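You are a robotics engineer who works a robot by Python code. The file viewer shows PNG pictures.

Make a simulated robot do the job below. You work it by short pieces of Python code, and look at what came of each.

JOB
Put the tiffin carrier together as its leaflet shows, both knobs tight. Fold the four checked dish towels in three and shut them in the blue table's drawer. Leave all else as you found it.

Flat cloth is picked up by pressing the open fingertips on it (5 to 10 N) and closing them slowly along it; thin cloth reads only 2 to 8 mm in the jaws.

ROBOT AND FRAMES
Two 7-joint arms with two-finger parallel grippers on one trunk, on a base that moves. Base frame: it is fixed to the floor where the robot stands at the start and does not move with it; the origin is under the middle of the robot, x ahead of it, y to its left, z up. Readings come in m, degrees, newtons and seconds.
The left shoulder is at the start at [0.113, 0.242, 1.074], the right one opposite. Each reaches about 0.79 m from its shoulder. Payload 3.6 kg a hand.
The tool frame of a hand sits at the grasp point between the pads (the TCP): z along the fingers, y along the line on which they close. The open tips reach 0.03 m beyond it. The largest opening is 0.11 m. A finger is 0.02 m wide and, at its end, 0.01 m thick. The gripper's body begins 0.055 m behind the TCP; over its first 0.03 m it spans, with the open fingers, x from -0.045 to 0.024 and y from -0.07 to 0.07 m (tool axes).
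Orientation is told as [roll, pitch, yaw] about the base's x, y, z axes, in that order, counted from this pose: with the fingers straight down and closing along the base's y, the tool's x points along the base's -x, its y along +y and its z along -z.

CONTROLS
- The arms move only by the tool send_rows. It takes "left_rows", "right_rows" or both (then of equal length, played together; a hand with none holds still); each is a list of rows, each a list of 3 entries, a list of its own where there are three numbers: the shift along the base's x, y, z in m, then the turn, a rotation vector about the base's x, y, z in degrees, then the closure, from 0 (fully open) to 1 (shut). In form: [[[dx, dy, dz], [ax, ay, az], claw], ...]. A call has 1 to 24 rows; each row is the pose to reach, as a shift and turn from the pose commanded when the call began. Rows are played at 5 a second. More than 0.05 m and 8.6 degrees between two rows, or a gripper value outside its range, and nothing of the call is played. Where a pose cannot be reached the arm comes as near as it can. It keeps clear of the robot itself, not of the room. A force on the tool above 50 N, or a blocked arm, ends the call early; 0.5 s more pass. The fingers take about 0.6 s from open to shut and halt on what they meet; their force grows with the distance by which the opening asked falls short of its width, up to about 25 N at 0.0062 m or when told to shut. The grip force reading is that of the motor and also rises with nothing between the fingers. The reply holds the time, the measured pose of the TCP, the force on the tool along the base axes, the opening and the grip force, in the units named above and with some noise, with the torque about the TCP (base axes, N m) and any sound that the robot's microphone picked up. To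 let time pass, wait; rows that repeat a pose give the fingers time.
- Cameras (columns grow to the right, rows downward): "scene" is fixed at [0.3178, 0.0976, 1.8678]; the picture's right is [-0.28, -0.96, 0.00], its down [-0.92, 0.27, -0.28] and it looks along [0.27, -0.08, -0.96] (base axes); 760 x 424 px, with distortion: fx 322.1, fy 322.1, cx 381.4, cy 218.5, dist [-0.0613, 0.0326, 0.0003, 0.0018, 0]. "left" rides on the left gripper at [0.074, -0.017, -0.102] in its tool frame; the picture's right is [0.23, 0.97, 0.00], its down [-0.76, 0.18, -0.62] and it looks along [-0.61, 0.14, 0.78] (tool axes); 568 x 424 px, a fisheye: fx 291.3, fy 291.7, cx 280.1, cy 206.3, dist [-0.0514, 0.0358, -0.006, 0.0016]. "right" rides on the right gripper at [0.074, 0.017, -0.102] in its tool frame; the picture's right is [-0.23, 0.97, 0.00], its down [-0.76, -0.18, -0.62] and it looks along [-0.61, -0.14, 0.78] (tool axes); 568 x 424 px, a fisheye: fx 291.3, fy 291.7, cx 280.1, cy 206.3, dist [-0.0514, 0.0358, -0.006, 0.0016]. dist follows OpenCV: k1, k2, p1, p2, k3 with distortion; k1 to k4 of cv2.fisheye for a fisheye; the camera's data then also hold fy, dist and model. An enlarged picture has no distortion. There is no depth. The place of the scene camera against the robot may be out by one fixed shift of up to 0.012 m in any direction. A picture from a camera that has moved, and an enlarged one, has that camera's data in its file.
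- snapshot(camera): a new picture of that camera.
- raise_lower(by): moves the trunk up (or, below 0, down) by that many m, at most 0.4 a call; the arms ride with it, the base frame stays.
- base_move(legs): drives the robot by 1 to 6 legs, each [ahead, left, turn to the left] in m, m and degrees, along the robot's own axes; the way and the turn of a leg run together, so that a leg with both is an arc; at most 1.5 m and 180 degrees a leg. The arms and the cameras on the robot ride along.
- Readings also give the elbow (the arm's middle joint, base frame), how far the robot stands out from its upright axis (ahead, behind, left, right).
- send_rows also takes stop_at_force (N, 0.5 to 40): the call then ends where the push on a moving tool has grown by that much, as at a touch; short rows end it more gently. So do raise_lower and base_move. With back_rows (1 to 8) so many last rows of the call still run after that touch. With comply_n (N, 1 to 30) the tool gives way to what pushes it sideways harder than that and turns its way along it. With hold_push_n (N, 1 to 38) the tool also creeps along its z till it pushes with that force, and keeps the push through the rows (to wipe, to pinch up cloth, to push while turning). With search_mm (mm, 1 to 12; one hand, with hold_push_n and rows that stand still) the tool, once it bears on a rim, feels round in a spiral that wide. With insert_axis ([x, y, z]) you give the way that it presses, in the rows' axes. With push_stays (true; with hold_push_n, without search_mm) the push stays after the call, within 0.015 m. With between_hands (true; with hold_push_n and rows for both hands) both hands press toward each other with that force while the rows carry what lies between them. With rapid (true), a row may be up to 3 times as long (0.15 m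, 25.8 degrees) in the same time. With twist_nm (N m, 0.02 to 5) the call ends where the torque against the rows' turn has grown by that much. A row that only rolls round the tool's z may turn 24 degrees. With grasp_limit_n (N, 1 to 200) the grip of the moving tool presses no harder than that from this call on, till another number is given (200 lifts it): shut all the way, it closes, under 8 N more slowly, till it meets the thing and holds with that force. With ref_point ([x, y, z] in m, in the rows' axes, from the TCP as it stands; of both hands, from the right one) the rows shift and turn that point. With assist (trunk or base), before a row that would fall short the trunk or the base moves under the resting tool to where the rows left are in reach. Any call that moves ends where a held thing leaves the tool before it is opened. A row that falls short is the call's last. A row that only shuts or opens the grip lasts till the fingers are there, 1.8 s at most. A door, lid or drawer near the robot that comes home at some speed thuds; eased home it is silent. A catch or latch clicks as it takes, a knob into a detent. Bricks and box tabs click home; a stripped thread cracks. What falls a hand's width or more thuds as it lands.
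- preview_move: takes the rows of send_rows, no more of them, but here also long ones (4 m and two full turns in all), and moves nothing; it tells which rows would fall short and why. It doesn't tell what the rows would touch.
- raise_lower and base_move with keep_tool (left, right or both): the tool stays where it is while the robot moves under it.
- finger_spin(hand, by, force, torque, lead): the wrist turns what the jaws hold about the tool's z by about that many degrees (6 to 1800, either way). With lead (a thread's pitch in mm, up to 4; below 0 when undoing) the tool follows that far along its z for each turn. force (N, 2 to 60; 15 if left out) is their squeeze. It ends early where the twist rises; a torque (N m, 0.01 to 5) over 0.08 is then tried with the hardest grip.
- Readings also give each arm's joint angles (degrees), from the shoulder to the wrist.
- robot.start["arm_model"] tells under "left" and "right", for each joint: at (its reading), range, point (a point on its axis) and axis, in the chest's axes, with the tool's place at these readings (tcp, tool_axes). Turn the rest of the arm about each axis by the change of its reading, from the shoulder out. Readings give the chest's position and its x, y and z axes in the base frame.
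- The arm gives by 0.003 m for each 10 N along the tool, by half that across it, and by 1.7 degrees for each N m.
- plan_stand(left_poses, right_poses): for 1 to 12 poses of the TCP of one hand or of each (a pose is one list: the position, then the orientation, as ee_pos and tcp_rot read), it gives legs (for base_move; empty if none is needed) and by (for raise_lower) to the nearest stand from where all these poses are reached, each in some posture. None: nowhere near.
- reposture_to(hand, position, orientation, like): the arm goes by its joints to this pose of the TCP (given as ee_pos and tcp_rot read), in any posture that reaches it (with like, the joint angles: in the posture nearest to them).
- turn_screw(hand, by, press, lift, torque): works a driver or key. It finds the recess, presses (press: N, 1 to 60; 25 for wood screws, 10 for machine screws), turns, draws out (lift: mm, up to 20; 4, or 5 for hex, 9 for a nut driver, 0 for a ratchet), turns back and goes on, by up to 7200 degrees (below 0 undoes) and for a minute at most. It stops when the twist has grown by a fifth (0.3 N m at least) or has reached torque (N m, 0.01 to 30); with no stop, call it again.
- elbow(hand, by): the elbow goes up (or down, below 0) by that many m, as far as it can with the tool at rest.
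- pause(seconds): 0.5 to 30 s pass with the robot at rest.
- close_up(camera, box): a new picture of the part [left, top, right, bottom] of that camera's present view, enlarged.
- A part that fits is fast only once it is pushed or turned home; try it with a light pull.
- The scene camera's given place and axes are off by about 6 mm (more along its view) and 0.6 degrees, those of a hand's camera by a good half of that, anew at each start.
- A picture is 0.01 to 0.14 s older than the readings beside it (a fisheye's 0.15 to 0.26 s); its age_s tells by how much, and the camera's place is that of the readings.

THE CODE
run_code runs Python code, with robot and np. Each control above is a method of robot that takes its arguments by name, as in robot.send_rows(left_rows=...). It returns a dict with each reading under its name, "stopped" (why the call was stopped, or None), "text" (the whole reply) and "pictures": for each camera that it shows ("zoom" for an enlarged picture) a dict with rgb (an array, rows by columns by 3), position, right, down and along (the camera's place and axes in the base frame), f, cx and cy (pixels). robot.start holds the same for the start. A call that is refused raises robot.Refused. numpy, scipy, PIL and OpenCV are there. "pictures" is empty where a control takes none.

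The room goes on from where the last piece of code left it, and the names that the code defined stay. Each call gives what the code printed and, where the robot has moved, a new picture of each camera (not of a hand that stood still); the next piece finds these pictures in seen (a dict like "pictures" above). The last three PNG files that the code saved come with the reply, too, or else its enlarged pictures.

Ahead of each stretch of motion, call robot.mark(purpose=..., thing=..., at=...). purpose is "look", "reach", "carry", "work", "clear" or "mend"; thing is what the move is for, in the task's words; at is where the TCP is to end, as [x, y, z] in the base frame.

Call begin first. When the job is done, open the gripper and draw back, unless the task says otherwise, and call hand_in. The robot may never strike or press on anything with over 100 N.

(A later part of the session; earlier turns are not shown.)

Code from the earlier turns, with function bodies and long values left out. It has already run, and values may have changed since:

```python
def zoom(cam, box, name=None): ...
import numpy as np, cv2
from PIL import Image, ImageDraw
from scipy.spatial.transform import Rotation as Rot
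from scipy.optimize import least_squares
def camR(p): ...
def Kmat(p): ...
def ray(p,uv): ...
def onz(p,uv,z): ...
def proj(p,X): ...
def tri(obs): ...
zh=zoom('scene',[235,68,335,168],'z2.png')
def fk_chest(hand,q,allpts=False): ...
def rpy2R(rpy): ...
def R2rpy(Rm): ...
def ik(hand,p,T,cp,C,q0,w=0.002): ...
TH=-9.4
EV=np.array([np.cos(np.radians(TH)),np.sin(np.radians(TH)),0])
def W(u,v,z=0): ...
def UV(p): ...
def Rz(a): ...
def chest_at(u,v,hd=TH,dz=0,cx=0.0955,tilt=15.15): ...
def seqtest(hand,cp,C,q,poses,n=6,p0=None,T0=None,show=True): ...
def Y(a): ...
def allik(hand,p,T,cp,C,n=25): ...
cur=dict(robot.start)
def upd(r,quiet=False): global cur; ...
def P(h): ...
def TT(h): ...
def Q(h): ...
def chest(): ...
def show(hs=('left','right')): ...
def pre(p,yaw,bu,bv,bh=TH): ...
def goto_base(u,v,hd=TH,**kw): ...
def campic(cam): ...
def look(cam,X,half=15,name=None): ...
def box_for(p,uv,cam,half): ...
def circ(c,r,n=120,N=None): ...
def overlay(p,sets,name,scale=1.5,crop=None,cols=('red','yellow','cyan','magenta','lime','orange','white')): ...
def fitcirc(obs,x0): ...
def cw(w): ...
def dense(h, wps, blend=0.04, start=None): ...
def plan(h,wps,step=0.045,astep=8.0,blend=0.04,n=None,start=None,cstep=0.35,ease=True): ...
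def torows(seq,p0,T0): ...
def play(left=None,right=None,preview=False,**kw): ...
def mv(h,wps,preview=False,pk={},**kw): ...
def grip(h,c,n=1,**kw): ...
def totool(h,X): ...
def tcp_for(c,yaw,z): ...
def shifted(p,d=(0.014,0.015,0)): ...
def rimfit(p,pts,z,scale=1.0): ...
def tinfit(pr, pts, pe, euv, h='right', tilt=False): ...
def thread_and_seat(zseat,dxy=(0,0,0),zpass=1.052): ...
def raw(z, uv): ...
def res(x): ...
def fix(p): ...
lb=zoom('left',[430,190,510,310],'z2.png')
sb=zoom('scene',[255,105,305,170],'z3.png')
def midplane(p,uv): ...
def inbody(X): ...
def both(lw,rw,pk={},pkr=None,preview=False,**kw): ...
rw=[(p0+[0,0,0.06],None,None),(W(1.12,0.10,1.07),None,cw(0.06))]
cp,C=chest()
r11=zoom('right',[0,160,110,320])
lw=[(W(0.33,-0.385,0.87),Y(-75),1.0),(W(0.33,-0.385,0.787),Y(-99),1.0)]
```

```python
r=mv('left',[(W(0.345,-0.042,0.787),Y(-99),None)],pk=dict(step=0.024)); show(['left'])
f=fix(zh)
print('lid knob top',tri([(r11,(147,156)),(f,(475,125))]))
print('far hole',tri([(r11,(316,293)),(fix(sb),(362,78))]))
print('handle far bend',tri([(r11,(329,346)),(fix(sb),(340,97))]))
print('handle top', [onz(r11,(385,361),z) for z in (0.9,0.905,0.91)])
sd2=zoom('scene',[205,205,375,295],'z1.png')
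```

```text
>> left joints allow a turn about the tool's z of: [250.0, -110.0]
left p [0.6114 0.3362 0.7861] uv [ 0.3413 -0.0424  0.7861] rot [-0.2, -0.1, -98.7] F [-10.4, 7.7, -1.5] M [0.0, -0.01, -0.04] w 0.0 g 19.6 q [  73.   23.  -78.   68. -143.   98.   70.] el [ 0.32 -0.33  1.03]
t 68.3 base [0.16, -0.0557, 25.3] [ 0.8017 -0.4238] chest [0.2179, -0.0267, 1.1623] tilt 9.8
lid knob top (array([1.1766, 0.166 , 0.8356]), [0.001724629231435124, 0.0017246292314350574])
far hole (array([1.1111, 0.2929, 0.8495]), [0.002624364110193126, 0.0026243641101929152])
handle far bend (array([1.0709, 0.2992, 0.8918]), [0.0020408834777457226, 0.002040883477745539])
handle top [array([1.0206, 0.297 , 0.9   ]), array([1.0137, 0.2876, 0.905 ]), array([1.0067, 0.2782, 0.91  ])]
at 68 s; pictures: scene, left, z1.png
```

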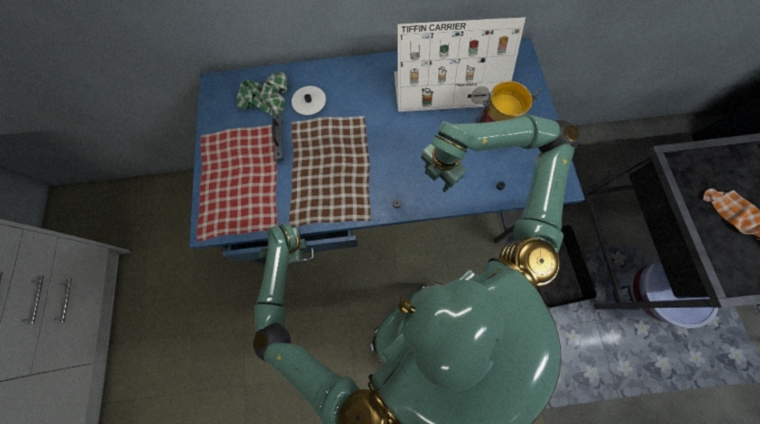

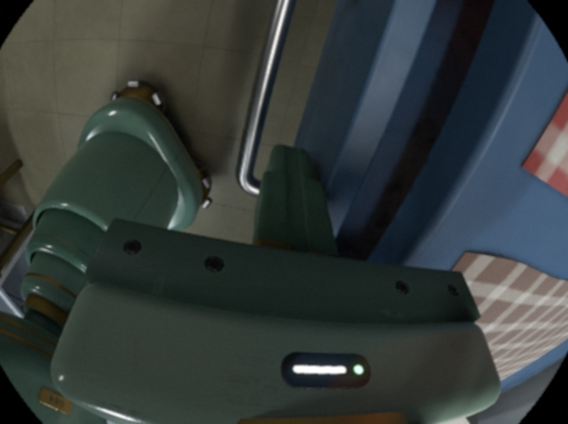

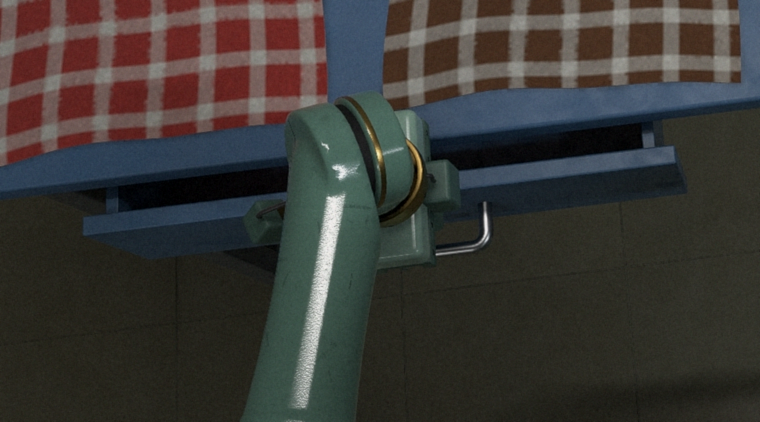

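```python
r=mv('left',[(W(0.342,-0.028,0.787),None,None)],pk=dict(step=0.01)); show(['left'])
robot.mark(purpose='clear',thing='drawer',at=list(W(0.35,-0.07,1.0)))
p0=P('left')
r=mv('left',[(p0-0.012*EV+[0,0,0.02],None,None),(p0-0.02*EV+[0,0,0.09],Y(-110),cw(0.02)),(W(0.36,-0.08,1.0),Y(-155),cw(0.05))],pk=dict(blend=0.02)); show(['left'])
robot.mark(purpose='reach',thing='lid',at=[1.1765,0.1655,0.85])
r=goto_base(0.26,-0.215,TH+35); show()
```

```text
>> left joints allow a turn about the tool's z of: [250.0, -110.0]
left p [0.6255 0.3331 0.7862] uv [ 0.3421 -0.028   0.7862] rot [-0.2, -0.1, -98.7] F [-9.8, 7.9, -1.5] M [-0.05, -0.01, -0.04] w 0.0 g 19.3 q [  74.   20.  -78.   62. -143.   98.   68.] el [ 0.33 -0.31  1.03]
t 69.0 base [0.16, -0.0557, 25.3] [ 0.8017 -0.4238] chest [0.2181, -0.0268, 1.1623] tilt 9.8
  >> left joints allow a turn about the tool's z of: [200.0, -170.0]
left p [0.5753 0.3198 1.0014] uv [ 0.3634 -0.0754  1.0014] rot [0.4, 0.3, -155.4] F [-0.1, 0.2, 0.1] M [-0.03, 0.0, 0.0] w 0.0509 g 0.1 q [ 101.   34.  -86.   92. -127.  116.   19.] el [ 0.28 -0.35  1.17]
t 71.4 base [0.16, -0.0557, 25.3] [ 0.8017 -0.4238] chest [0.219, -0.0276, 1.1625] tilt 9.8
left p [0.8671 0.8324 1.0014] uv [-0.19    0.1288  1.0014] rot [0.5, 0.2, -154.5] F [-0.1, -0.1, -0.2] M [0.02, -0.01, 0.0] w 0.0509 g 0.0 q [ 101.   34.  -86.   92. -127.  116.   19.] el [-0.27 -0.15  1.17]
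right p [0.9297 0.3769 1.0697] uv [0.2492 0.265  1.0697] rot [0.0, 0.0, 115.5] F [0.0, 0.2, -0.2] M [-0.03, 0.01, 0.0] w 0.0605 g 0.1 q [ 109.   65.  -80.  126. -122.  129.  108.] el [0.53 0.28 1.19]
t 78.3 base [0.4609, 0.4535, 26.1] [ 0.2502 -0.2101] chest [0.5159, 0.48, 1.1624] tilt 9.8
at 78 s; pictures: scene, right, left
```

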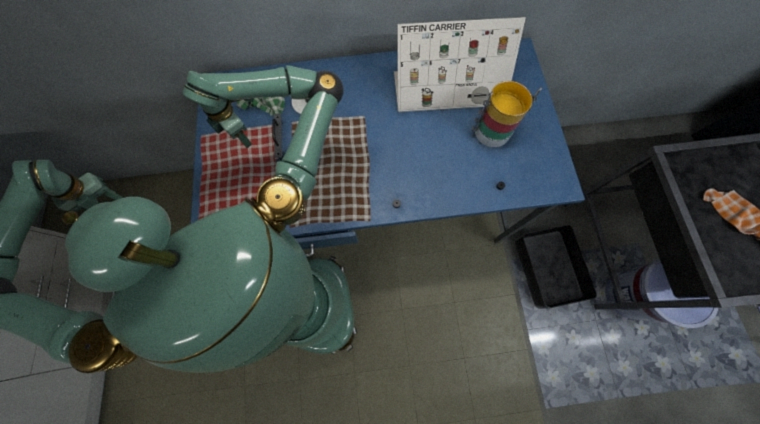

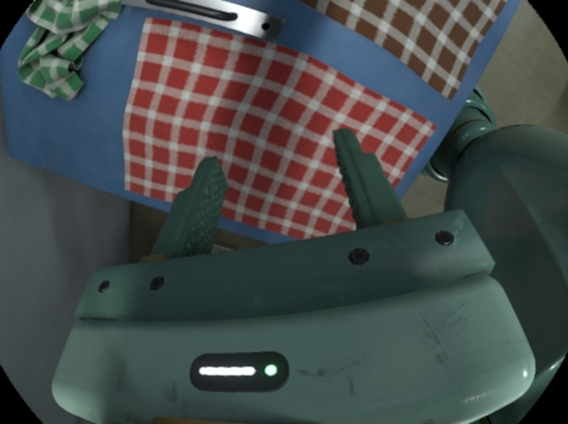

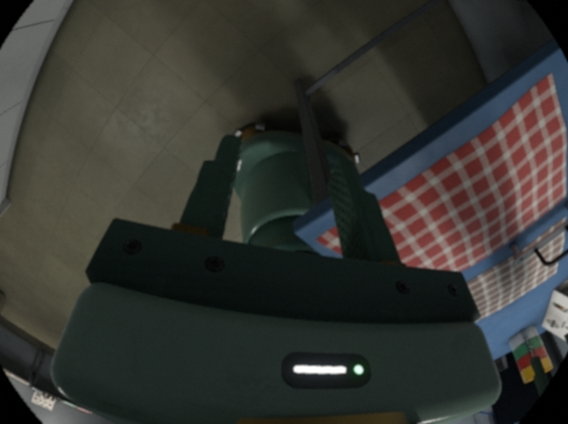

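```python
V12={k:dict(v) for k,v in seen.items()}
r12=zoom('right',[110,0,300,60])
lidc=np.array([1.1765,0.1655,0.836])
wps=[(lidc+[-0.02,0.02,0.15],Y(88),cw(0.05)),(lidc+[0,0,0.075],Y(81),cw(0.05))]
mv('right',wps+[(lidc+[0,0,0.008],None,None)],preview=True)
r=mv('right',wps); show(['right'])
rl=look('right',lidc-[0,0,0.015],95,'z1.png')
Image.fromarray(r12['rgb']).save('z2.png')
```

```text
PREVIEW every row is in reach
  >> right joints allow a turn about the tool's z of: [90.0, -260.0]
right p [1.1766 0.1648 0.9111] uv [0.4181 0.5432 0.9111] rot [0.1, 0.2, 81.1] F [0.0, 0.1, -0.2] M [-0.03, 0.0, 0.0] w 0.0504 g 0.1 q [  88.   66.  -83.   60. -124.  102.   87.] el [0.53 0.28 1.13]
t 80.9 base [0.4608, 0.4534, 26.1] [ 0.2503 -0.2101] chest [0.5159, 0.4794, 1.1624] tilt 9.8
at 81 s; pictures: scene, right, z1.png, z2.png
```

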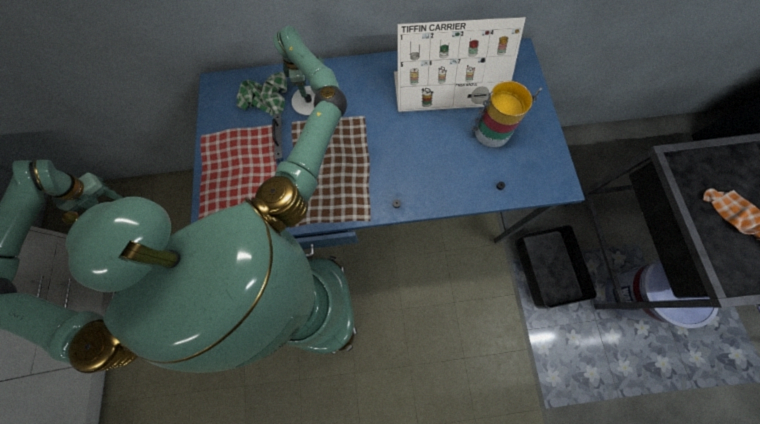

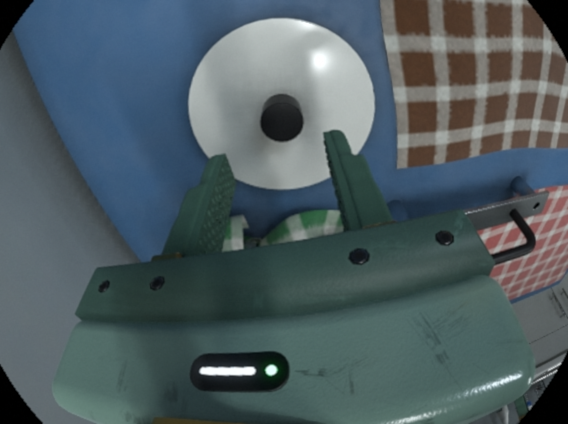

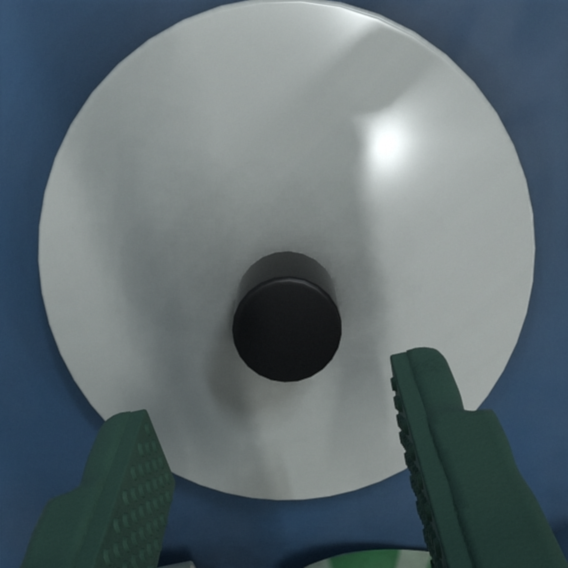

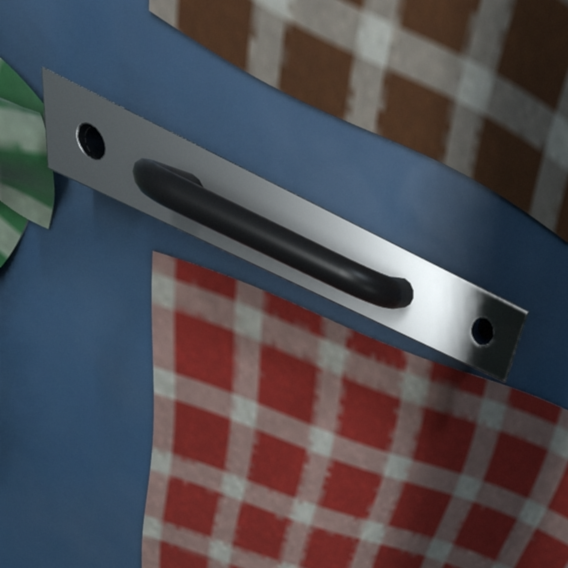

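```python
pts=[(39,250),(70,130),(170,27),(290,1),(420,40),(510,140),(535,250),(500,385),(290,499),(175,475),(70,375)]
for z in (0.808,0.812,0.816,0.82): print(z,rimfit(rl,pts,z))
kp=[(233,327),(250,288),(287,277),(325,290),(342,327),(325,367),(287,381),(250,367)]
for z in (0.828,0.832,0.836,0.84): print('knob',z,rimfit(rl,kp,z))
print(tri([(rl,(287,328)),(r11,(147,156))]),tri([(rl,(287,328)),(fix(zh),(475,125))]))
print('bar holes',tri([(r12,(483,331)),(seen['right'],(537,205))]),tri([(r12,(91,141)),(r11,(316,293))]))
```

```text
0.808 (array([1.1742, 0.1644, 0.0705]), np.float64(0.0012030177045236345))
0.812 (array([1.1737, 0.1631, 0.0691]), np.float64(0.001179417553796469))
0.816 (array([1.1732, 0.1617, 0.0677]), np.float64(0.0011558174031427865))
0.82 (array([1.1727, 0.1604, 0.0663]), np.float64(0.001132217252537912))
knob 0.828 (array([1.1743, 0.1646, 0.0147]), np.float64(0.00038673267502998925))
knob 0.832 (array([1.1738, 0.163 , 0.0143]), np.float64(0.0003783208714842473))
knob 0.836 (array([1.1732, 0.1615, 0.014 ]), np.float64(0.000369909067949448))
knob 0.84 (array([1.1726, 0.16  , 0.0137]), np.float64(0.00036149726439913335))
(array([1.1721, 0.1622, 0.8369]), [0.0018581786953089593, 0.0018581786953087882]) (array([1.1738, 0.1625, 0.8389]), [0.002873642970163195, 0.002873642970162932])
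bar holes (array([0.9538, 0.3182, 0.8467]), [0.004786620090980072, 0.004786620090980036]) (array([1.1122, 0.2963, 0.8466]), [0.0006247475428728298, 0.0006247475428725092])
at 81 s; pictures: none, as the robot has not moved
```

```python
gp=np.array([1.173,0.1613,0.851])
s=plan('right',[(gp+[0,0,0.02],Y(81),cw(0.045)),(gp,None,None)],step=0.02,blend=0.01)
r=play(right=s); show(['right'])
r=grip('right',1.0); show(['right'])
rl2=look('right',[1.173,0.1613,0.817],130,'z1.png')
```

```text
>> right joints allow a turn about the tool's z of: [80.0, -260.0]
right p [1.1737 0.162  0.8538] uv [0.4213 0.5408 0.8538] rot [-0.1, -0.2, 80.7] F [1.2, 0.0, 5.9] M [-0.1, 0.02, 0.03] w 0.0444 g 0.1 q [  82.   64.  -85.   57. -117.   91.   91.] el [0.53 0.28 1.11]
t 82.4 base [0.4608, 0.4534, 26.1] [ 0.2503 -0.2101] chest [0.5157, 0.4798, 1.162] tilt 9.8
right p [1.1727 0.1623 0.8536] uv [0.4212 0.5397 0.8536] rot [-0.2, -0.2, 80.7] F [-1.4, 0.9, 6.1] M [-0.1, -0.01, -0.06] w 0.0269 g 25.3 q [  82.   64.  -85.   57. -117.   91.   91.] el [0.53 0.28 1.11]
t 83.3 base [0.4608, 0.4534, 26.1] [ 0.2503 -0.2101] chest [0.5151, 0.4798, 1.1619] tilt 9.8
at 83 s; pictures: scene, right, z1.png
```

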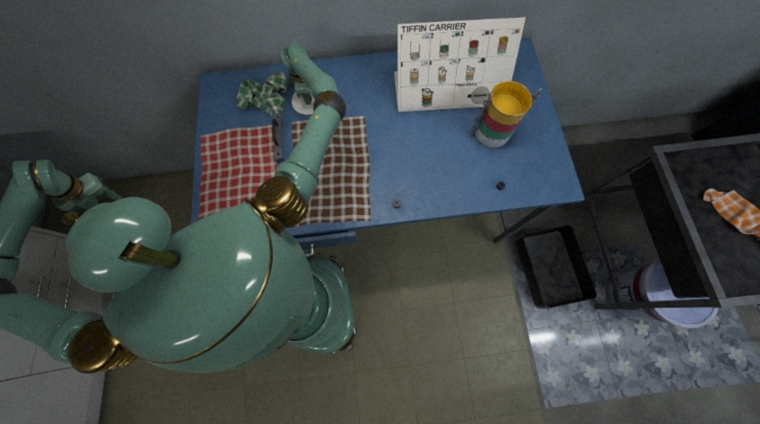

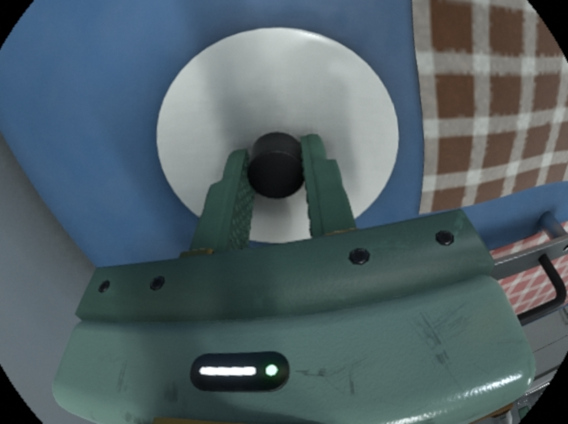

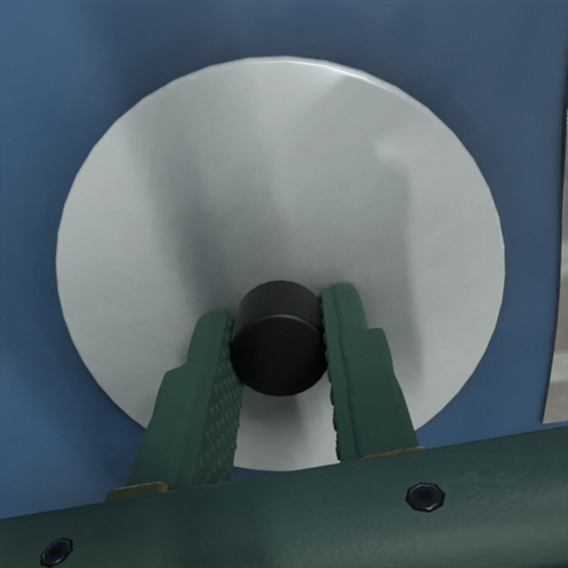

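```python
def rel(ahead,left,z,b=None):
    b=cur['robot x, y, heading'] if b is None else b
    return np.array([b[0],b[1],0])+Rz(b[2])@np.array([ahead,left,z])
def hd(): return cur['robot x, y, heading'][2]
pts=[(56,262),(85,160),(160,90),(280,56),(400,92),(480,175),(505,262),(470,375),(420,428),(280,470),(130,420),(75,345)]
for z in (0.816,0.82,0.824):
    c,e=rimfit(rl2,pts,z); print(z,c,e,totool('right',[c[0],c[1],z]))
robot.mark(purpose='carry',thing='lid',at=[0.84,-0.467,1.05])
p0=P('right')
r=mv('right',[(p0+[0,0,0.14],None,None),(rel(0.42,-0.16,1.12),Y(hd()+90),None)],pk=dict(blend=0.07)); show(['right'])
robot.mark(purpose='reach',thing='handle bar',at=[1.033,0.307,0.90])
r=goto_base(0.46,-0.215,TH); show()
```

```text
0.816 [1.174  0.1619 0.0679] 0.0009830141422403765 [ 0.0003 -0.0012  0.0376]
0.82 [1.1731 0.1599 0.0659] 0.0009545416106476745 [ 0.0024 -0.0007  0.0336]
0.824 [1.1722 0.1579 0.064 ] 0.0009260690792824988 [ 0.0045 -0.0002  0.0296]
  >> right joints allow a turn about the tool's z of: [70.0, -290.0]
right p [0.9081 0.4939 1.118 ] uv [0.1373 0.2245 1.118 ] rot [0.0, 0.3, 116.2] F [0.1, 0.1, -1.0] M [-0.02, 0.01, 0.0] w 0.0269 g 25.1 q [ 113.   40.  -77.  113. -122.  134.  117.] el [0.4  0.3  1.22]
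t 86.6 base [0.4608, 0.4534, 26.1] [ 0.2503 -0.2101] chest [0.516, 0.4795, 1.1616] tilt 9.9
left p [0.9729 0.3282 1.0014] uv [0.2902 0.3155 1.0014] rot [0.5, 0.2, 170.6] F [0.1, 0.0, -0.2] M [-0.01, 0.01, 0.01] w 0.0509 g 0.0 q [ 101.   34.  -86.   92. -127.  116.   19.] el [0.06 0.14 1.17]
right p [0.8135 0.0271 1.1173] uv [0.6133 0.2074 1.1173] rot [0.2, -0.1, 81.3] F [0.3, 0.2, -1.2] M [-0.03, 0.04, 0.01] w 0.0266 g 25.0 q [ 112.   40.  -76.  113. -121.  134.  117.] el [0.88 0.12 1.22]
t 89.2 base [0.4205, 0.2503, -8.5] [ 0.4572 -0.2167] chest [0.4833, 0.24, 1.1615] tilt 9.9
at 89 s; pictures: scene, right, left
```

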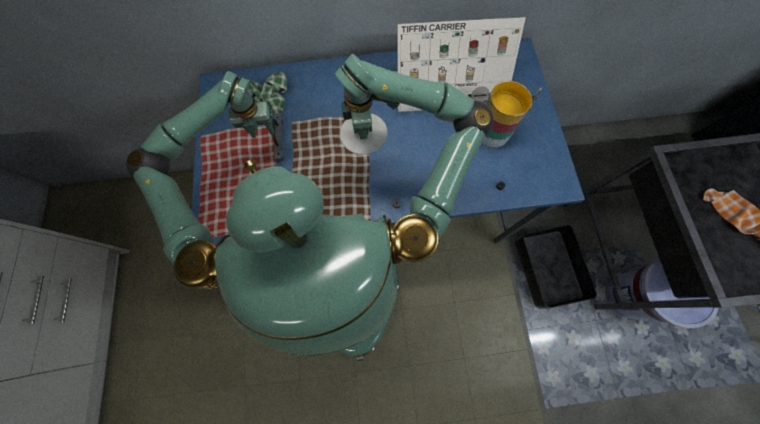

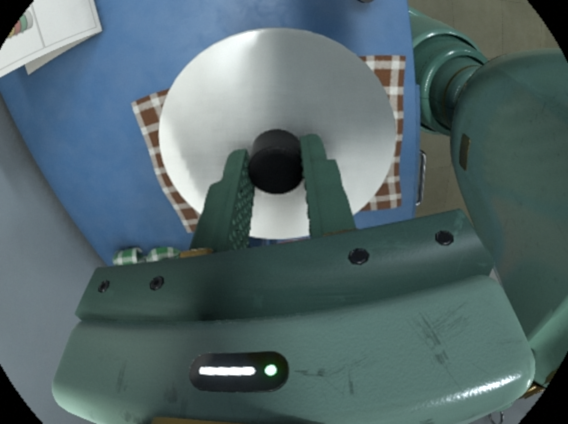

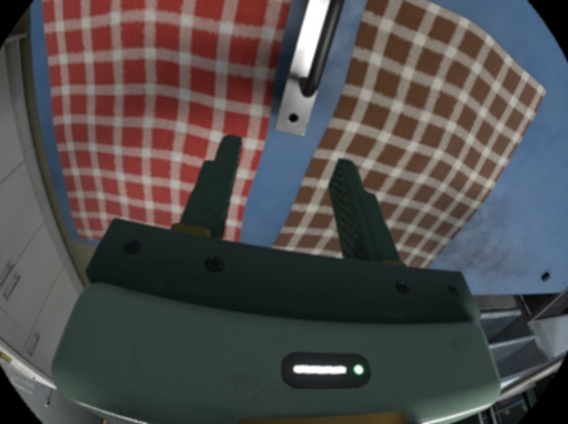

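```python
l13=zoom('left',[250,0,380,140],'z1.png')
r13=zoom('right',[148,5,408,265],'z2.png')
l13b=zoom('left',[290,0,360,30],'z3.png')
```

```text
at 89 s; pictures: z1.png, z2.png, z3.png
```

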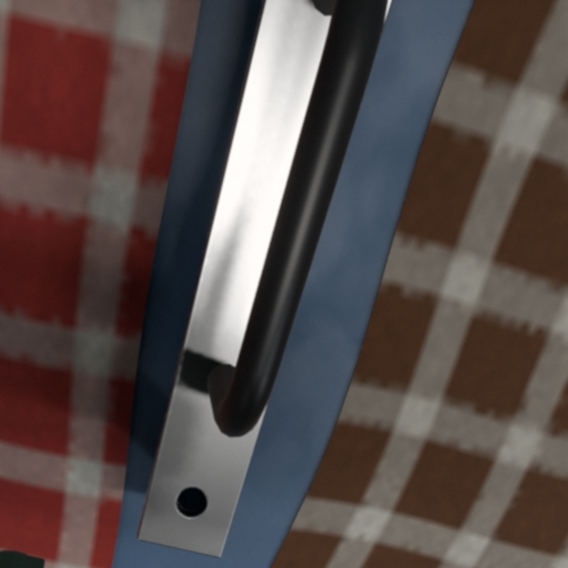

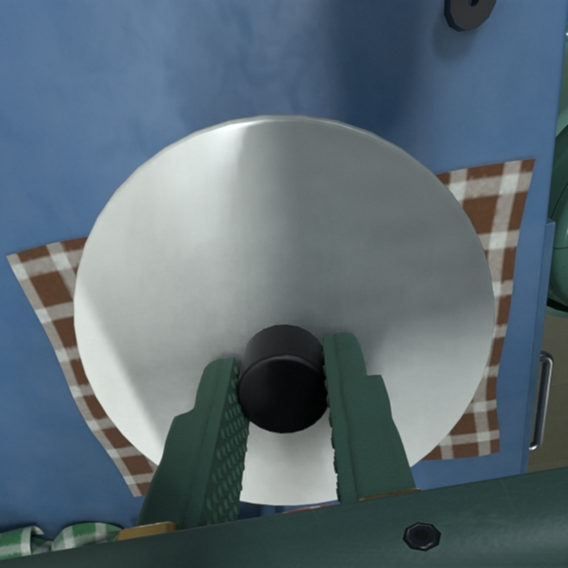

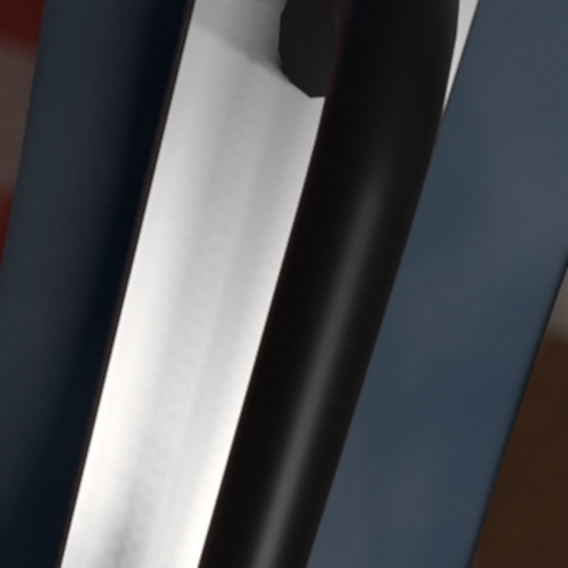

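```python
print(tri([(l13,(192,501)),(lb,(184,142))]),tri([(l13,(192,501)),(r12,(483,331))]),tri([(l13,(192,501)),(fix(sb),(369,318))]))
for z in (0.847,0.852,0.857):
    a=onz(r12,(483,331),z);b=onz(r12,(91,141),z); print(z,a,b,np.linalg.norm(a-b),np.degrees(np.arctan2(*(b-a)[[1,0]])), 'left cam',onz(l13,(192,501),z))
e1=onz(l13,(140,538),0.852);e2=onz(l13,(263,0),0.852);print('edge dir',np.degrees(np.arctan2(*(e2-e1)[[1,0]])), 'width',np.linalg.norm(onz(l13,(140,538),0.852)-onz(l13,(221,555),0.852)))
for z in (0.885,0.89,0.895,0.90): print(z,UV(onz(l13,(300,205),z)),UV(onz(l13,(192,501),0.852)),np.linalg.norm(onz(l13,(277,200),z)-onz(l13,(323,211),z)))
def discfit(p,pts,rad,h,x0=(0,0,0.034,0,0)):
    D=ray(p,np.array(pts,float))@TT(h); o=totool(h,p['position'])
    def f(x):
        N=np.array([x[3],x[4],1.]); t=((x[:3]-o)@N)/(D@N); X=o+D*t[:,None]
        return np.linalg.norm(X-x[:3],axis=1)-rad
    s=least_squares(f,x0,x_scale=0.01); return s.x[:3],np.degrees(s.x[3:]),np.abs(s.fun).max()
print(discfit(r13,[(74,305),(100,215),(170,145),(283,116),(390,143),(465,212),(496,305),(470,400),(420,460),(280,505),(148,456),(92,385)],0.0668,'right'))
print(discfit(r13,[(238,392),(255,362),(284,353),(312,361),(326,390),(312,422),(284,433),(255,422)],0.0139,'right',(0,0,0.014,0,0)))
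```

```text
(array([0.956 , 0.3156, 0.8605]), [0.002972060555043324, 0.0029720605550432985]) (array([0.9578, 0.3169, 0.8657]), [0.003822181439449882, 0.003822181439449926]) (array([0.9554, 0.3147, 0.8576]), [0.002145704889203633, 0.0021457048892036023])
0.847 [0.9573 0.3216 0.847 ] [1.1126 0.2961 0.847 ] 0.15742724290032636 -9.324800508143491 left cam [0.952  0.3117 0.847 ]
0.852 [0.9571 0.3213 0.852 ] [1.11   0.2962 0.852 ] 0.15499330284311663 -9.324800508143477 left cam [0.9539 0.3122 0.852 ]
0.857 [0.9569 0.321  0.857 ] [1.1075 0.2963 0.857 ] 0.15255936278590707 -9.324800508143495 left cam [0.9558 0.3126 0.857 ]
edge dir -9.031219751646788 width 0.02721448979567194
0.885 [0.3105 0.3816 0.885 ] [0.3091 0.2994 0.852 ] 0.010670773791014913
0.89 [0.3096 0.3818 0.89  ] [0.3091 0.2994 0.852 ] 0.01042625560148667
0.895 [0.3088 0.382  0.895 ] [0.3091 0.2994 0.852 ] 0.010181737411958372
0.9 [0.3079 0.3822 0.9   ] [0.3091 0.2994 0.852 ] 0.009937219222430073
(array([ 0.0015, -0.0005,  0.0392]), array([0.6663, 0.6428]), np.float64(0.0005193031423873229))
(array([-0.003 , -0.002 ,  0.0272]), array([-5.6508, -2.684 ]), np.float64(0.00038194446983357694))
at 89 s; pictures: none, as the robot has not moved
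```

```python
gp=np.array([1.030,0.2994,0.889])
wps=[(gp+[0,0,0.06],Y(170.7),cw(0.04)),(gp,None,None)]
mv('left',wps,preview=True)
r=mv('left',wps,pk=dict(step=0.03,blend=0.025)); show(['left'])
r13b=zoom('right',[148,5,408,265],'z2.png')
l14=zoom('left',[210,0,400,250],'z1.png')
l14b=zoom('left',[290,0,360,50],'z3.png')
```

```text
PREVIEW every row is in reach
  >> left joints allow a turn about the tool's z of: [190.0, -170.0]
left p [1.0294 0.2992 0.8895] uv [0.3095 0.376  0.8895] rot [0.0, 0.0, 170.6] F [0.0, 0.1, 0.2] M [-0.01, 0.02, 0.01] w 0.041 g 0.1 q [  90.   22.  -88.   69. -130.  102.   15.] el [0.12 0.16 1.11]
t 91.0 base [0.4205, 0.2503, -8.5] [ 0.4572 -0.2167] chest [0.4832, 0.2397, 1.1615] tilt 9.9
at 91 s; pictures: scene, left, z2.png, z1.png, z3.png
```

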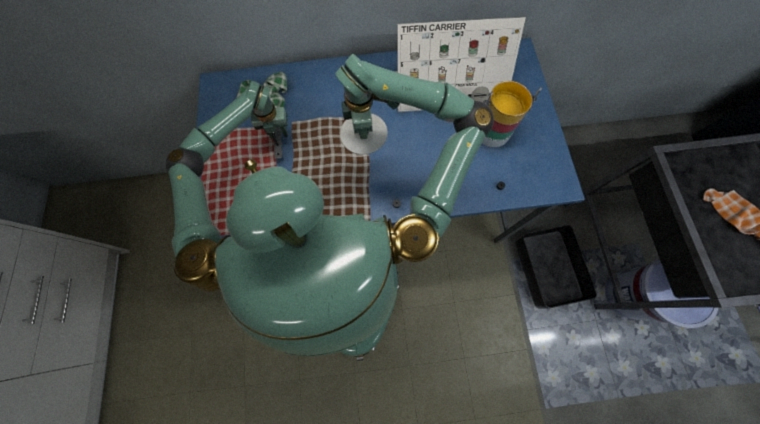

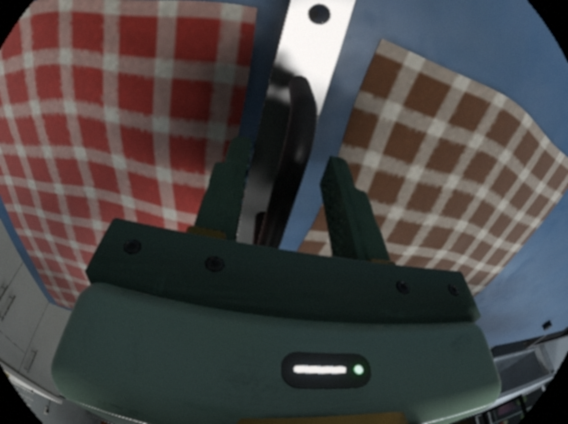

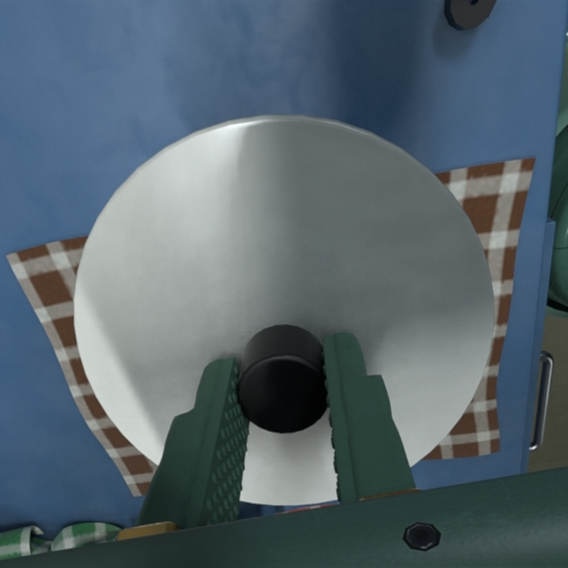

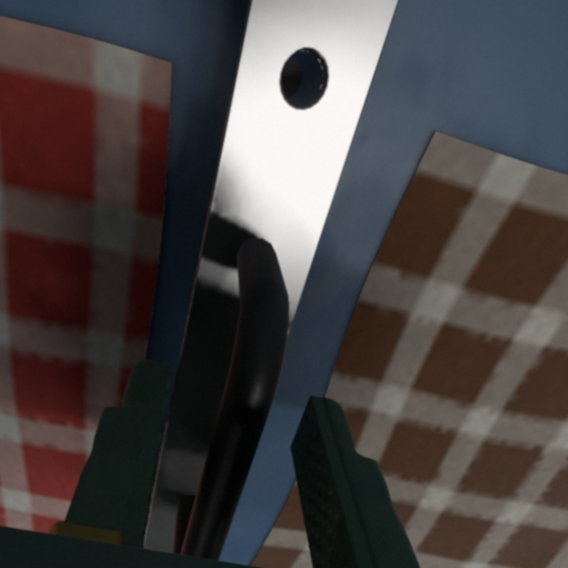

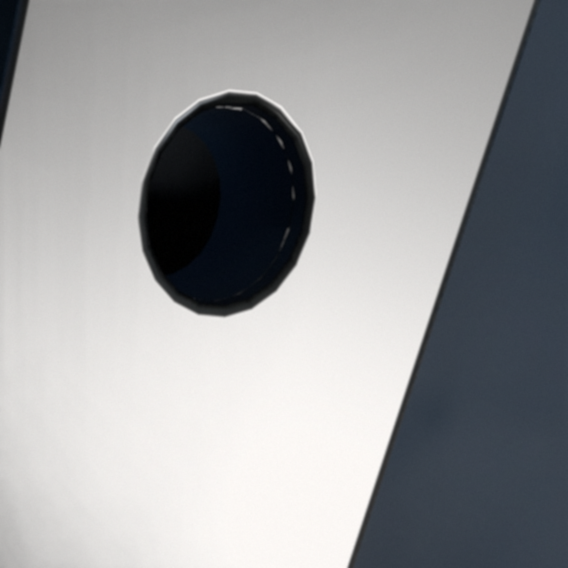

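```python
def intool(p,uv,zt,h):
    D=ray(p,np.array(uv,float))@TT(h); o=totool(h,p['position'])
    X=o+D*((zt-o[2])/D[:,2])[:,None]; return X[0] if np.ndim(uv)==1 else X
print('fingers',intool(l14,(168,362),0.03,'left'),intool(l14,(311,397),0.03,'left'))
print('right fingers',intool(r13b,(237,358),0.03,'right'),intool(r13b,(324,336),0.03,'right'))
for zt in (0.035,0.04,0.045):
    print(zt,'hole',intool(l14b,(227,203),zt,'left'),'edges',intool(l14,(251,0),zt,'left'),intool(l14,(398,0),zt,'left'),intool(l14,(146,550),zt,'left'),intool(l14,(291,325),zt,'left'))
for zt in (-0.008,-0.004,0.0): print('rod',zt,intool(l14,(203,556),zt,'left'),intool(l14,(232,450),zt,'left'))
print(tri([(l14b,(227,203)),(fix(sb),(362,78))]))
```

```text
fingers [ 0.0117 -0.0168  0.03  ] [0.0104 0.0254 0.03  ]
right fingers [ 0.0111 -0.0131  0.03  ] [0.0122 0.0142 0.03  ]
0.035 hole [0.0788 0.0004 0.035 ] edges [ 0.0877 -0.0135  0.035 ] [0.0942 0.0144 0.035 ] [-0.0685 -0.0123  0.035 ] [0.0277 0.0142 0.035 ]
0.04 hole [0.0789 0.0011 0.04  ] edges [ 0.0882 -0.0134  0.04  ] [0.0949 0.0155 0.04  ] [-0.0738 -0.0122  0.04  ] [0.026  0.0154 0.04  ]
0.045 hole [0.0791 0.0017 0.045 ] edges [ 0.0886 -0.0133  0.045 ] [0.0956 0.0166 0.045 ] [-0.079 -0.012  0.045] [0.0243 0.0165 0.045 ]
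rod -0.008 [-0.0223  0.0013 -0.008 ] [ 0.0124  0.0006 -0.008 ]
rod -0.004 [-0.0264  0.0021 -0.004 ] [ 0.0097  0.0014 -0.004 ]
rod 0.0 [-0.0306  0.0029  0.    ] [0.0071 0.0021 0.    ]
(array([1.1063, 0.2884, 0.861 ]), [0.001832962912379818, 0.0018329629123797187])
at 91 s; pictures: none, as the robot has not moved
```

```python
def darkblob(p,uv,rad=26):
    g=cv2.cvtColor(p['rgb'],cv2.COLOR_RGB2GRAY).astype(float); return g
SCR={'right':[(105,287),(157,283),(359,257),(444,238)],'left':[(132,247),(214,264),(402,287),(453,290)]}
ZS={}; tiles=[]
for h in('right','left'):
    ZS[h]=[zoom(h,[u-14,v-14,u+14,v+14]) for u,v in SCR[h]]
    tiles.append(np.hstack([cv2.resize(np.clip(z['rgb'].astype(float)*2.5,0,255).astype(np.uint8),(284,284),interpolation=cv2.INTER_AREA) for z in ZS[h]]))
Image.fromarray(np.vstack(tiles)).save('z1.png')
```

```text
at 91 s; pictures: z1.png
```

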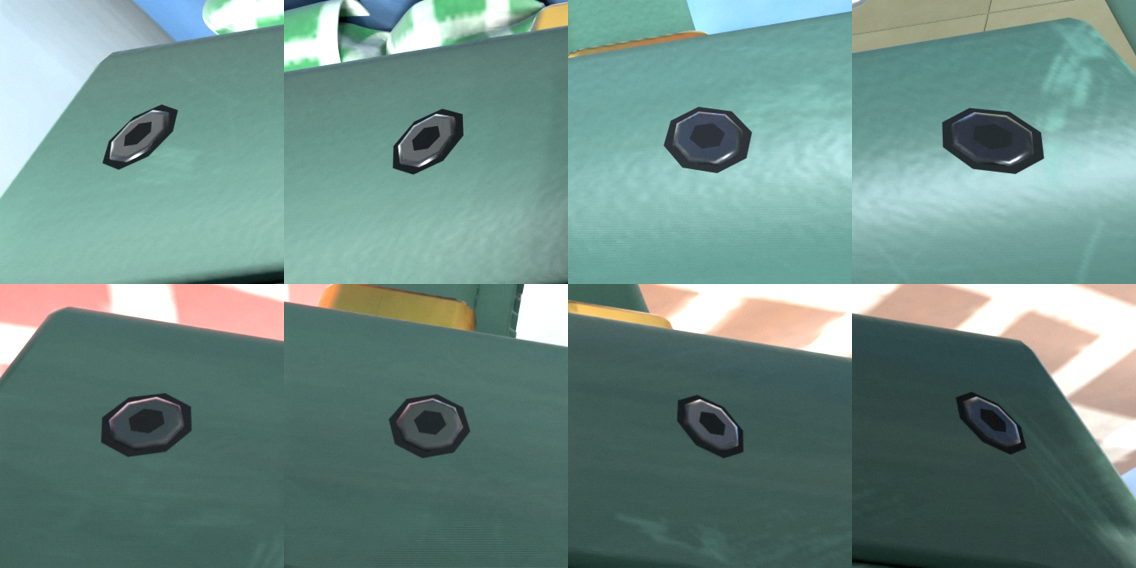

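```python
cen={'right':[(140,137),(144,141),(140,140),(141,141)],'left':[(146,141),(145,142),(142,142),(139,139)]}
OBS=[]
for h in cen:
    for z,c,k in zip(ZS[h],cen[h],[(-1,0),(-1,1),(1,1),(1,0)]):
        OBS.append((h,ray(z,np.array(c)*2+.5)[0]@TT(h),totool(h,z['position']),('s',)+k))
for h,p,uv,sg,w in [('left',l14,(168,362),-1,0.041),('left',l14,(311,397),1,0.041),('right',r13b,(237,358),-1,0.0266),('right',r13b,(324,336),1,0.0266)]:
    OBS.append((h,ray(p,uv)[0]@TT(h),totool(h,p['position']),('f',sg,w)))
def res(x):
    out=[]
    for h,d,o,k in OBS:
        e=x[0:6] if h=='right' else x[6:12]
        X=np.array([x[12],k[1]*x[13+k[2]],x[15+k[2]]]) if k[0]=='s' else np.array([x[17],k[1]*(k[2]/2+x[18]),x[19]])
        v=X-(o+e[:3]); out+=list(np.cross(Rot.from_rotvec(e[3:]).as_matrix()@d,v/np.linalg.norm(v))/0.002)
    return np.r_[out,x[0:3]/0.0025,x[3:6]/0.006,x[6:9]/0.0025,x[9:12]/0.006,(x[12]-0.023)/0.002,(x[17]-0.01)/0.001,(x[19]-0.03)/0.001,x[18]/0.001]
x0=np.r_[np.zeros(12),0.023,0.06,0.035,-0.06,-0.06,0.01,0,0.03]
s=least_squares(res,x0,x_scale=0.002); x=s.x
print('right',x[:3],np.degrees(x[3:6]));print('left',x[6:9],np.degrees(x[9:12]));print(x[12:],np.abs(s.fun).max())
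HC={'right':x[0:6].copy(),'left':x[6:12].copy()}
```

```text
right [-0.003   0.0004  0.0008] [0.2855 0.3264 0.3375]
left [-0.0001 -0.0039  0.0002] [ 0.1102 -0.3644  0.0221]
[ 0.0246  0.0427  0.0234 -0.0618 -0.0618  0.0101  0.0004  0.0298] 2.185560495669897
at 91 s; pictures: none, as the robot has not moved
```

```python
def hfix(p,h):
    if h=='scene': return fix(p)
    q=dict(p); T=TT(h); e=HC[h]; Rr=T@Rot.from_rotvec(e[3:]).as_matrix()@T.T
    q['position']=np.array(p['position'])+T@e[:3]
    for k in('right','down','along'): q[k]=Rr@np.array(p[k])
    return q
def zoom(cam,box,name=None):
    p=robot.close_up(camera=cam,box=[float(b) for b in box])['pictures']['zoom']
    if name: Image.fromarray(p['rgb']).save(name)
    return hfix(p,cam)
def snap(cam): return hfix(robot.snapshot(camera=cam)['pictures'][cam],cam)
def look(cam,X,half=15,name=None):
    uv=proj(hfix(campic(cam),cam),X); Wd,Hd=(760,424) if cam=='scene' else (568,424)
    return zoom(cam,[max(0,uv[0]-half),max(0,uv[1]-half),min(Wd,uv[0]+half),min(Hd,uv[1]+half)],name)
a=hfix(l14b,'left');b=hfix(l14,'left')
print('hole',intool(a,(227,203),0.038,'left'),'rod',intool(b,(232,450),-0.005,'left'),intool(b,(203,556),-0.005,'left'))
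p=P('left')+TT('left')@np.array([0.0,-0.0028,0.002]); T=TT('left')
r=play(left=[(p,T,cw(0.03)),(p,T,cw(0.018)),(p,T,1.0),(p,T,1.0)]); show(['left'])
l15=zoom('left',[210,0,400,250],'z1.png')
l15b=zoom('left',[290,0,360,50],'z3.png')
```

```text
hole [ 0.0779 -0.0033  0.038 ] rod [ 0.0096 -0.0029 -0.005 ] [-0.0264 -0.0021 -0.005 ]
  >> left joints allow a turn about the tool's z of: [190.0, -170.0]
left p [1.0296 0.302  0.8886] uv [0.3067 0.3757 0.8886] rot [0.2, 0.0, 170.5] F [0.8, -0.3, 1.7] M [-0.07, -0.07, 0.03] w 0.0274 g 25.1 q [  90.   23.  -88.   70. -130.  102.   14.] el [0.12 0.16 1.11]
t 92.1 base [0.4205, 0.2503, -8.5] [ 0.4572 -0.2167] chest [0.4831, 0.2396, 1.1615] tilt 9.9
at 92 s; pictures: scene, left, z1.png, z3.png
```

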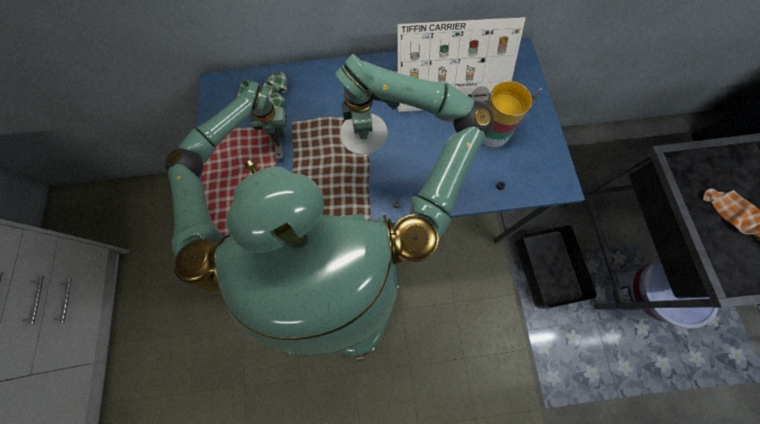

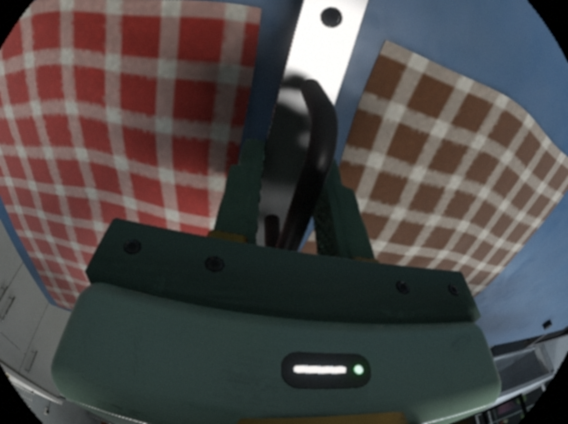

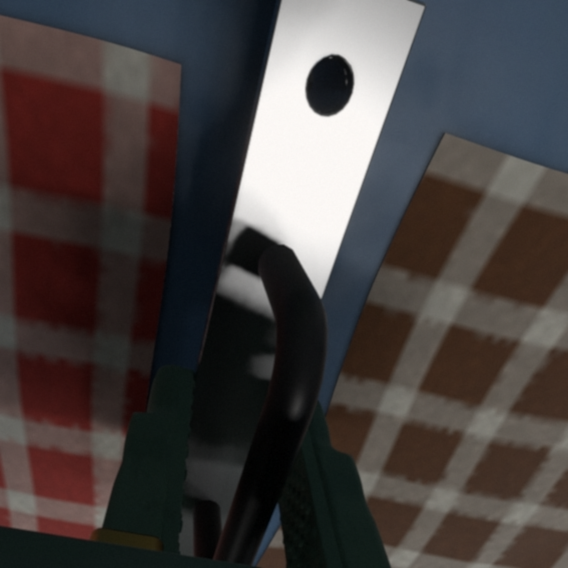

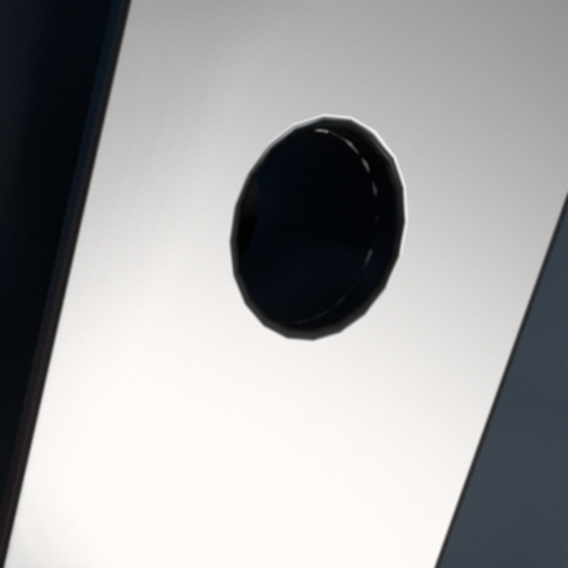

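```python
for zt in (0.025,0.03,0.035):
    print(zt,'hole',intool(l15b,(318,227),zt,'left'),'edges',intool(l15,(280,0),zt,'left'),intool(l15,(424,7),zt,'left'),intool(l15,(200,365),zt,'left'),intool(l15,(322,300),zt,'left'))
for zt in (-0.02,-0.015,-0.01,-0.005): print('rod',zt,intool(l15,(235,560),zt,'left'),intool(l15,(275,450),zt,'left'))
print('handle foot',intool(l15,(277,262),0.03,'left'),'finger',intool(l15,(191,368),0.03,'left'))
s15=zoom('scene',[262,118,298,168],'z1.png')
r15=look('right',P('left')-[0,0,0.03],25,'z2.png')
l15c=zoom('left',[235,125,345,215],'z3.png')
```

```text
0.025 hole [0.0776 0.0001 0.025 ] edges [ 0.0868 -0.0129  0.025 ] [0.0919 0.0128 0.025 ] [ 0.014  -0.0125  0.025 ] [0.0379 0.0133 0.025 ]
0.03 hole [0.0777 0.001  0.03  ] edges [ 0.0873 -0.0126  0.03  ] [0.0926 0.0141 0.03  ] [ 0.0117 -0.0121  0.03  ] [0.0364 0.0146 0.03  ]
0.035 hole [0.0779 0.0018 0.035 ] edges [ 0.0878 -0.0123  0.035 ] [0.0933 0.0154 0.035 ] [ 0.0093 -0.0118  0.035 ] [0.035  0.0159 0.035 ]
rod -0.02 [-0.0106  0.0026 -0.02  ] [ 0.0214  0.0025 -0.02  ]
rod -0.015 [-0.0158  0.004  -0.015 ] [ 0.0182  0.0039 -0.015 ]
rod -0.01 [-0.021   0.0055 -0.01  ] [ 0.0149  0.0053 -0.01  ]
rod -0.005 [-0.0262  0.0069 -0.005 ] [ 0.0117  0.0068 -0.005 ]
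handle foot [0.0426 0.0007 0.03  ] finger [ 0.0102 -0.0144  0.03  ]
at 92 s; pictures: z1.png, z2.png, z3.png
```

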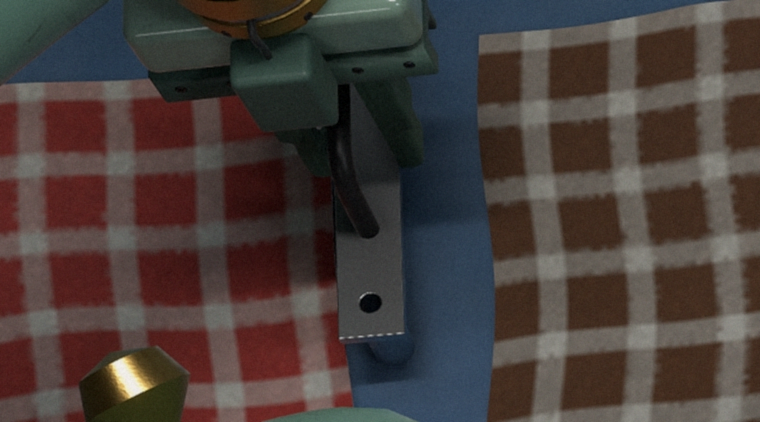

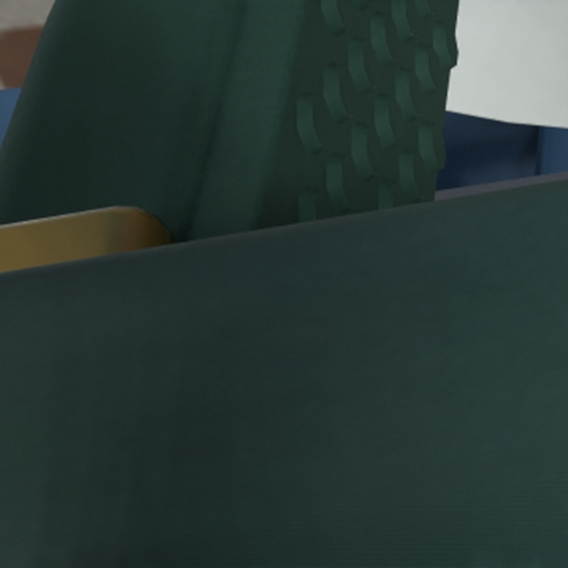

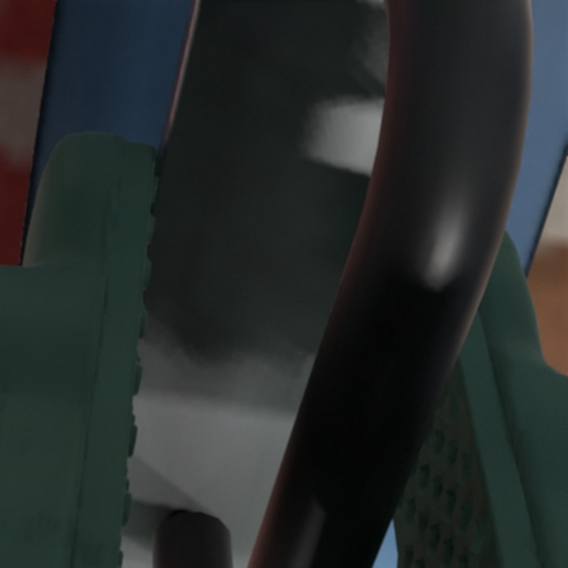

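```python
robot.mark(purpose='mend',thing='handle bar',at=list(P('left')+[0,0,0.012]))
p0=P('left');T=TT('left'); p=p0+T@np.array([0,-0.0016,-0.0125])
r=play(left=[(p0,T,cw(0.031)),(p0,T,cw(0.036)),((p0+p)/2,T,cw(0.036)),(p,T,cw(0.036))]); show(['left'])
l16=zoom('left',[210,0,400,250],'z1.png')
l16b=zoom('left',[290,0,360,50],'z3.png')
```

```text
>> left joints allow a turn about the tool's z of: [190.0, -170.0]
left p [1.0298 0.304  0.9001] uv [0.3047 0.3756 0.9001] rot [0.2, -0.2, 170.5] F [-0.1, 0.0, -0.1] M [0.0, 0.01, 0.0] w 0.0365 g 0.0 q [  91.   23.  -88.   70. -129.  104.   14.] el [0.12 0.16 1.12]
t 93.5 base [0.4205, 0.2503, -8.5] [ 0.4572 -0.2167] chest [0.4833, 0.2396, 1.1615] tilt 9.9
at 94 s; pictures: scene, left, z1.png, z3.png
```

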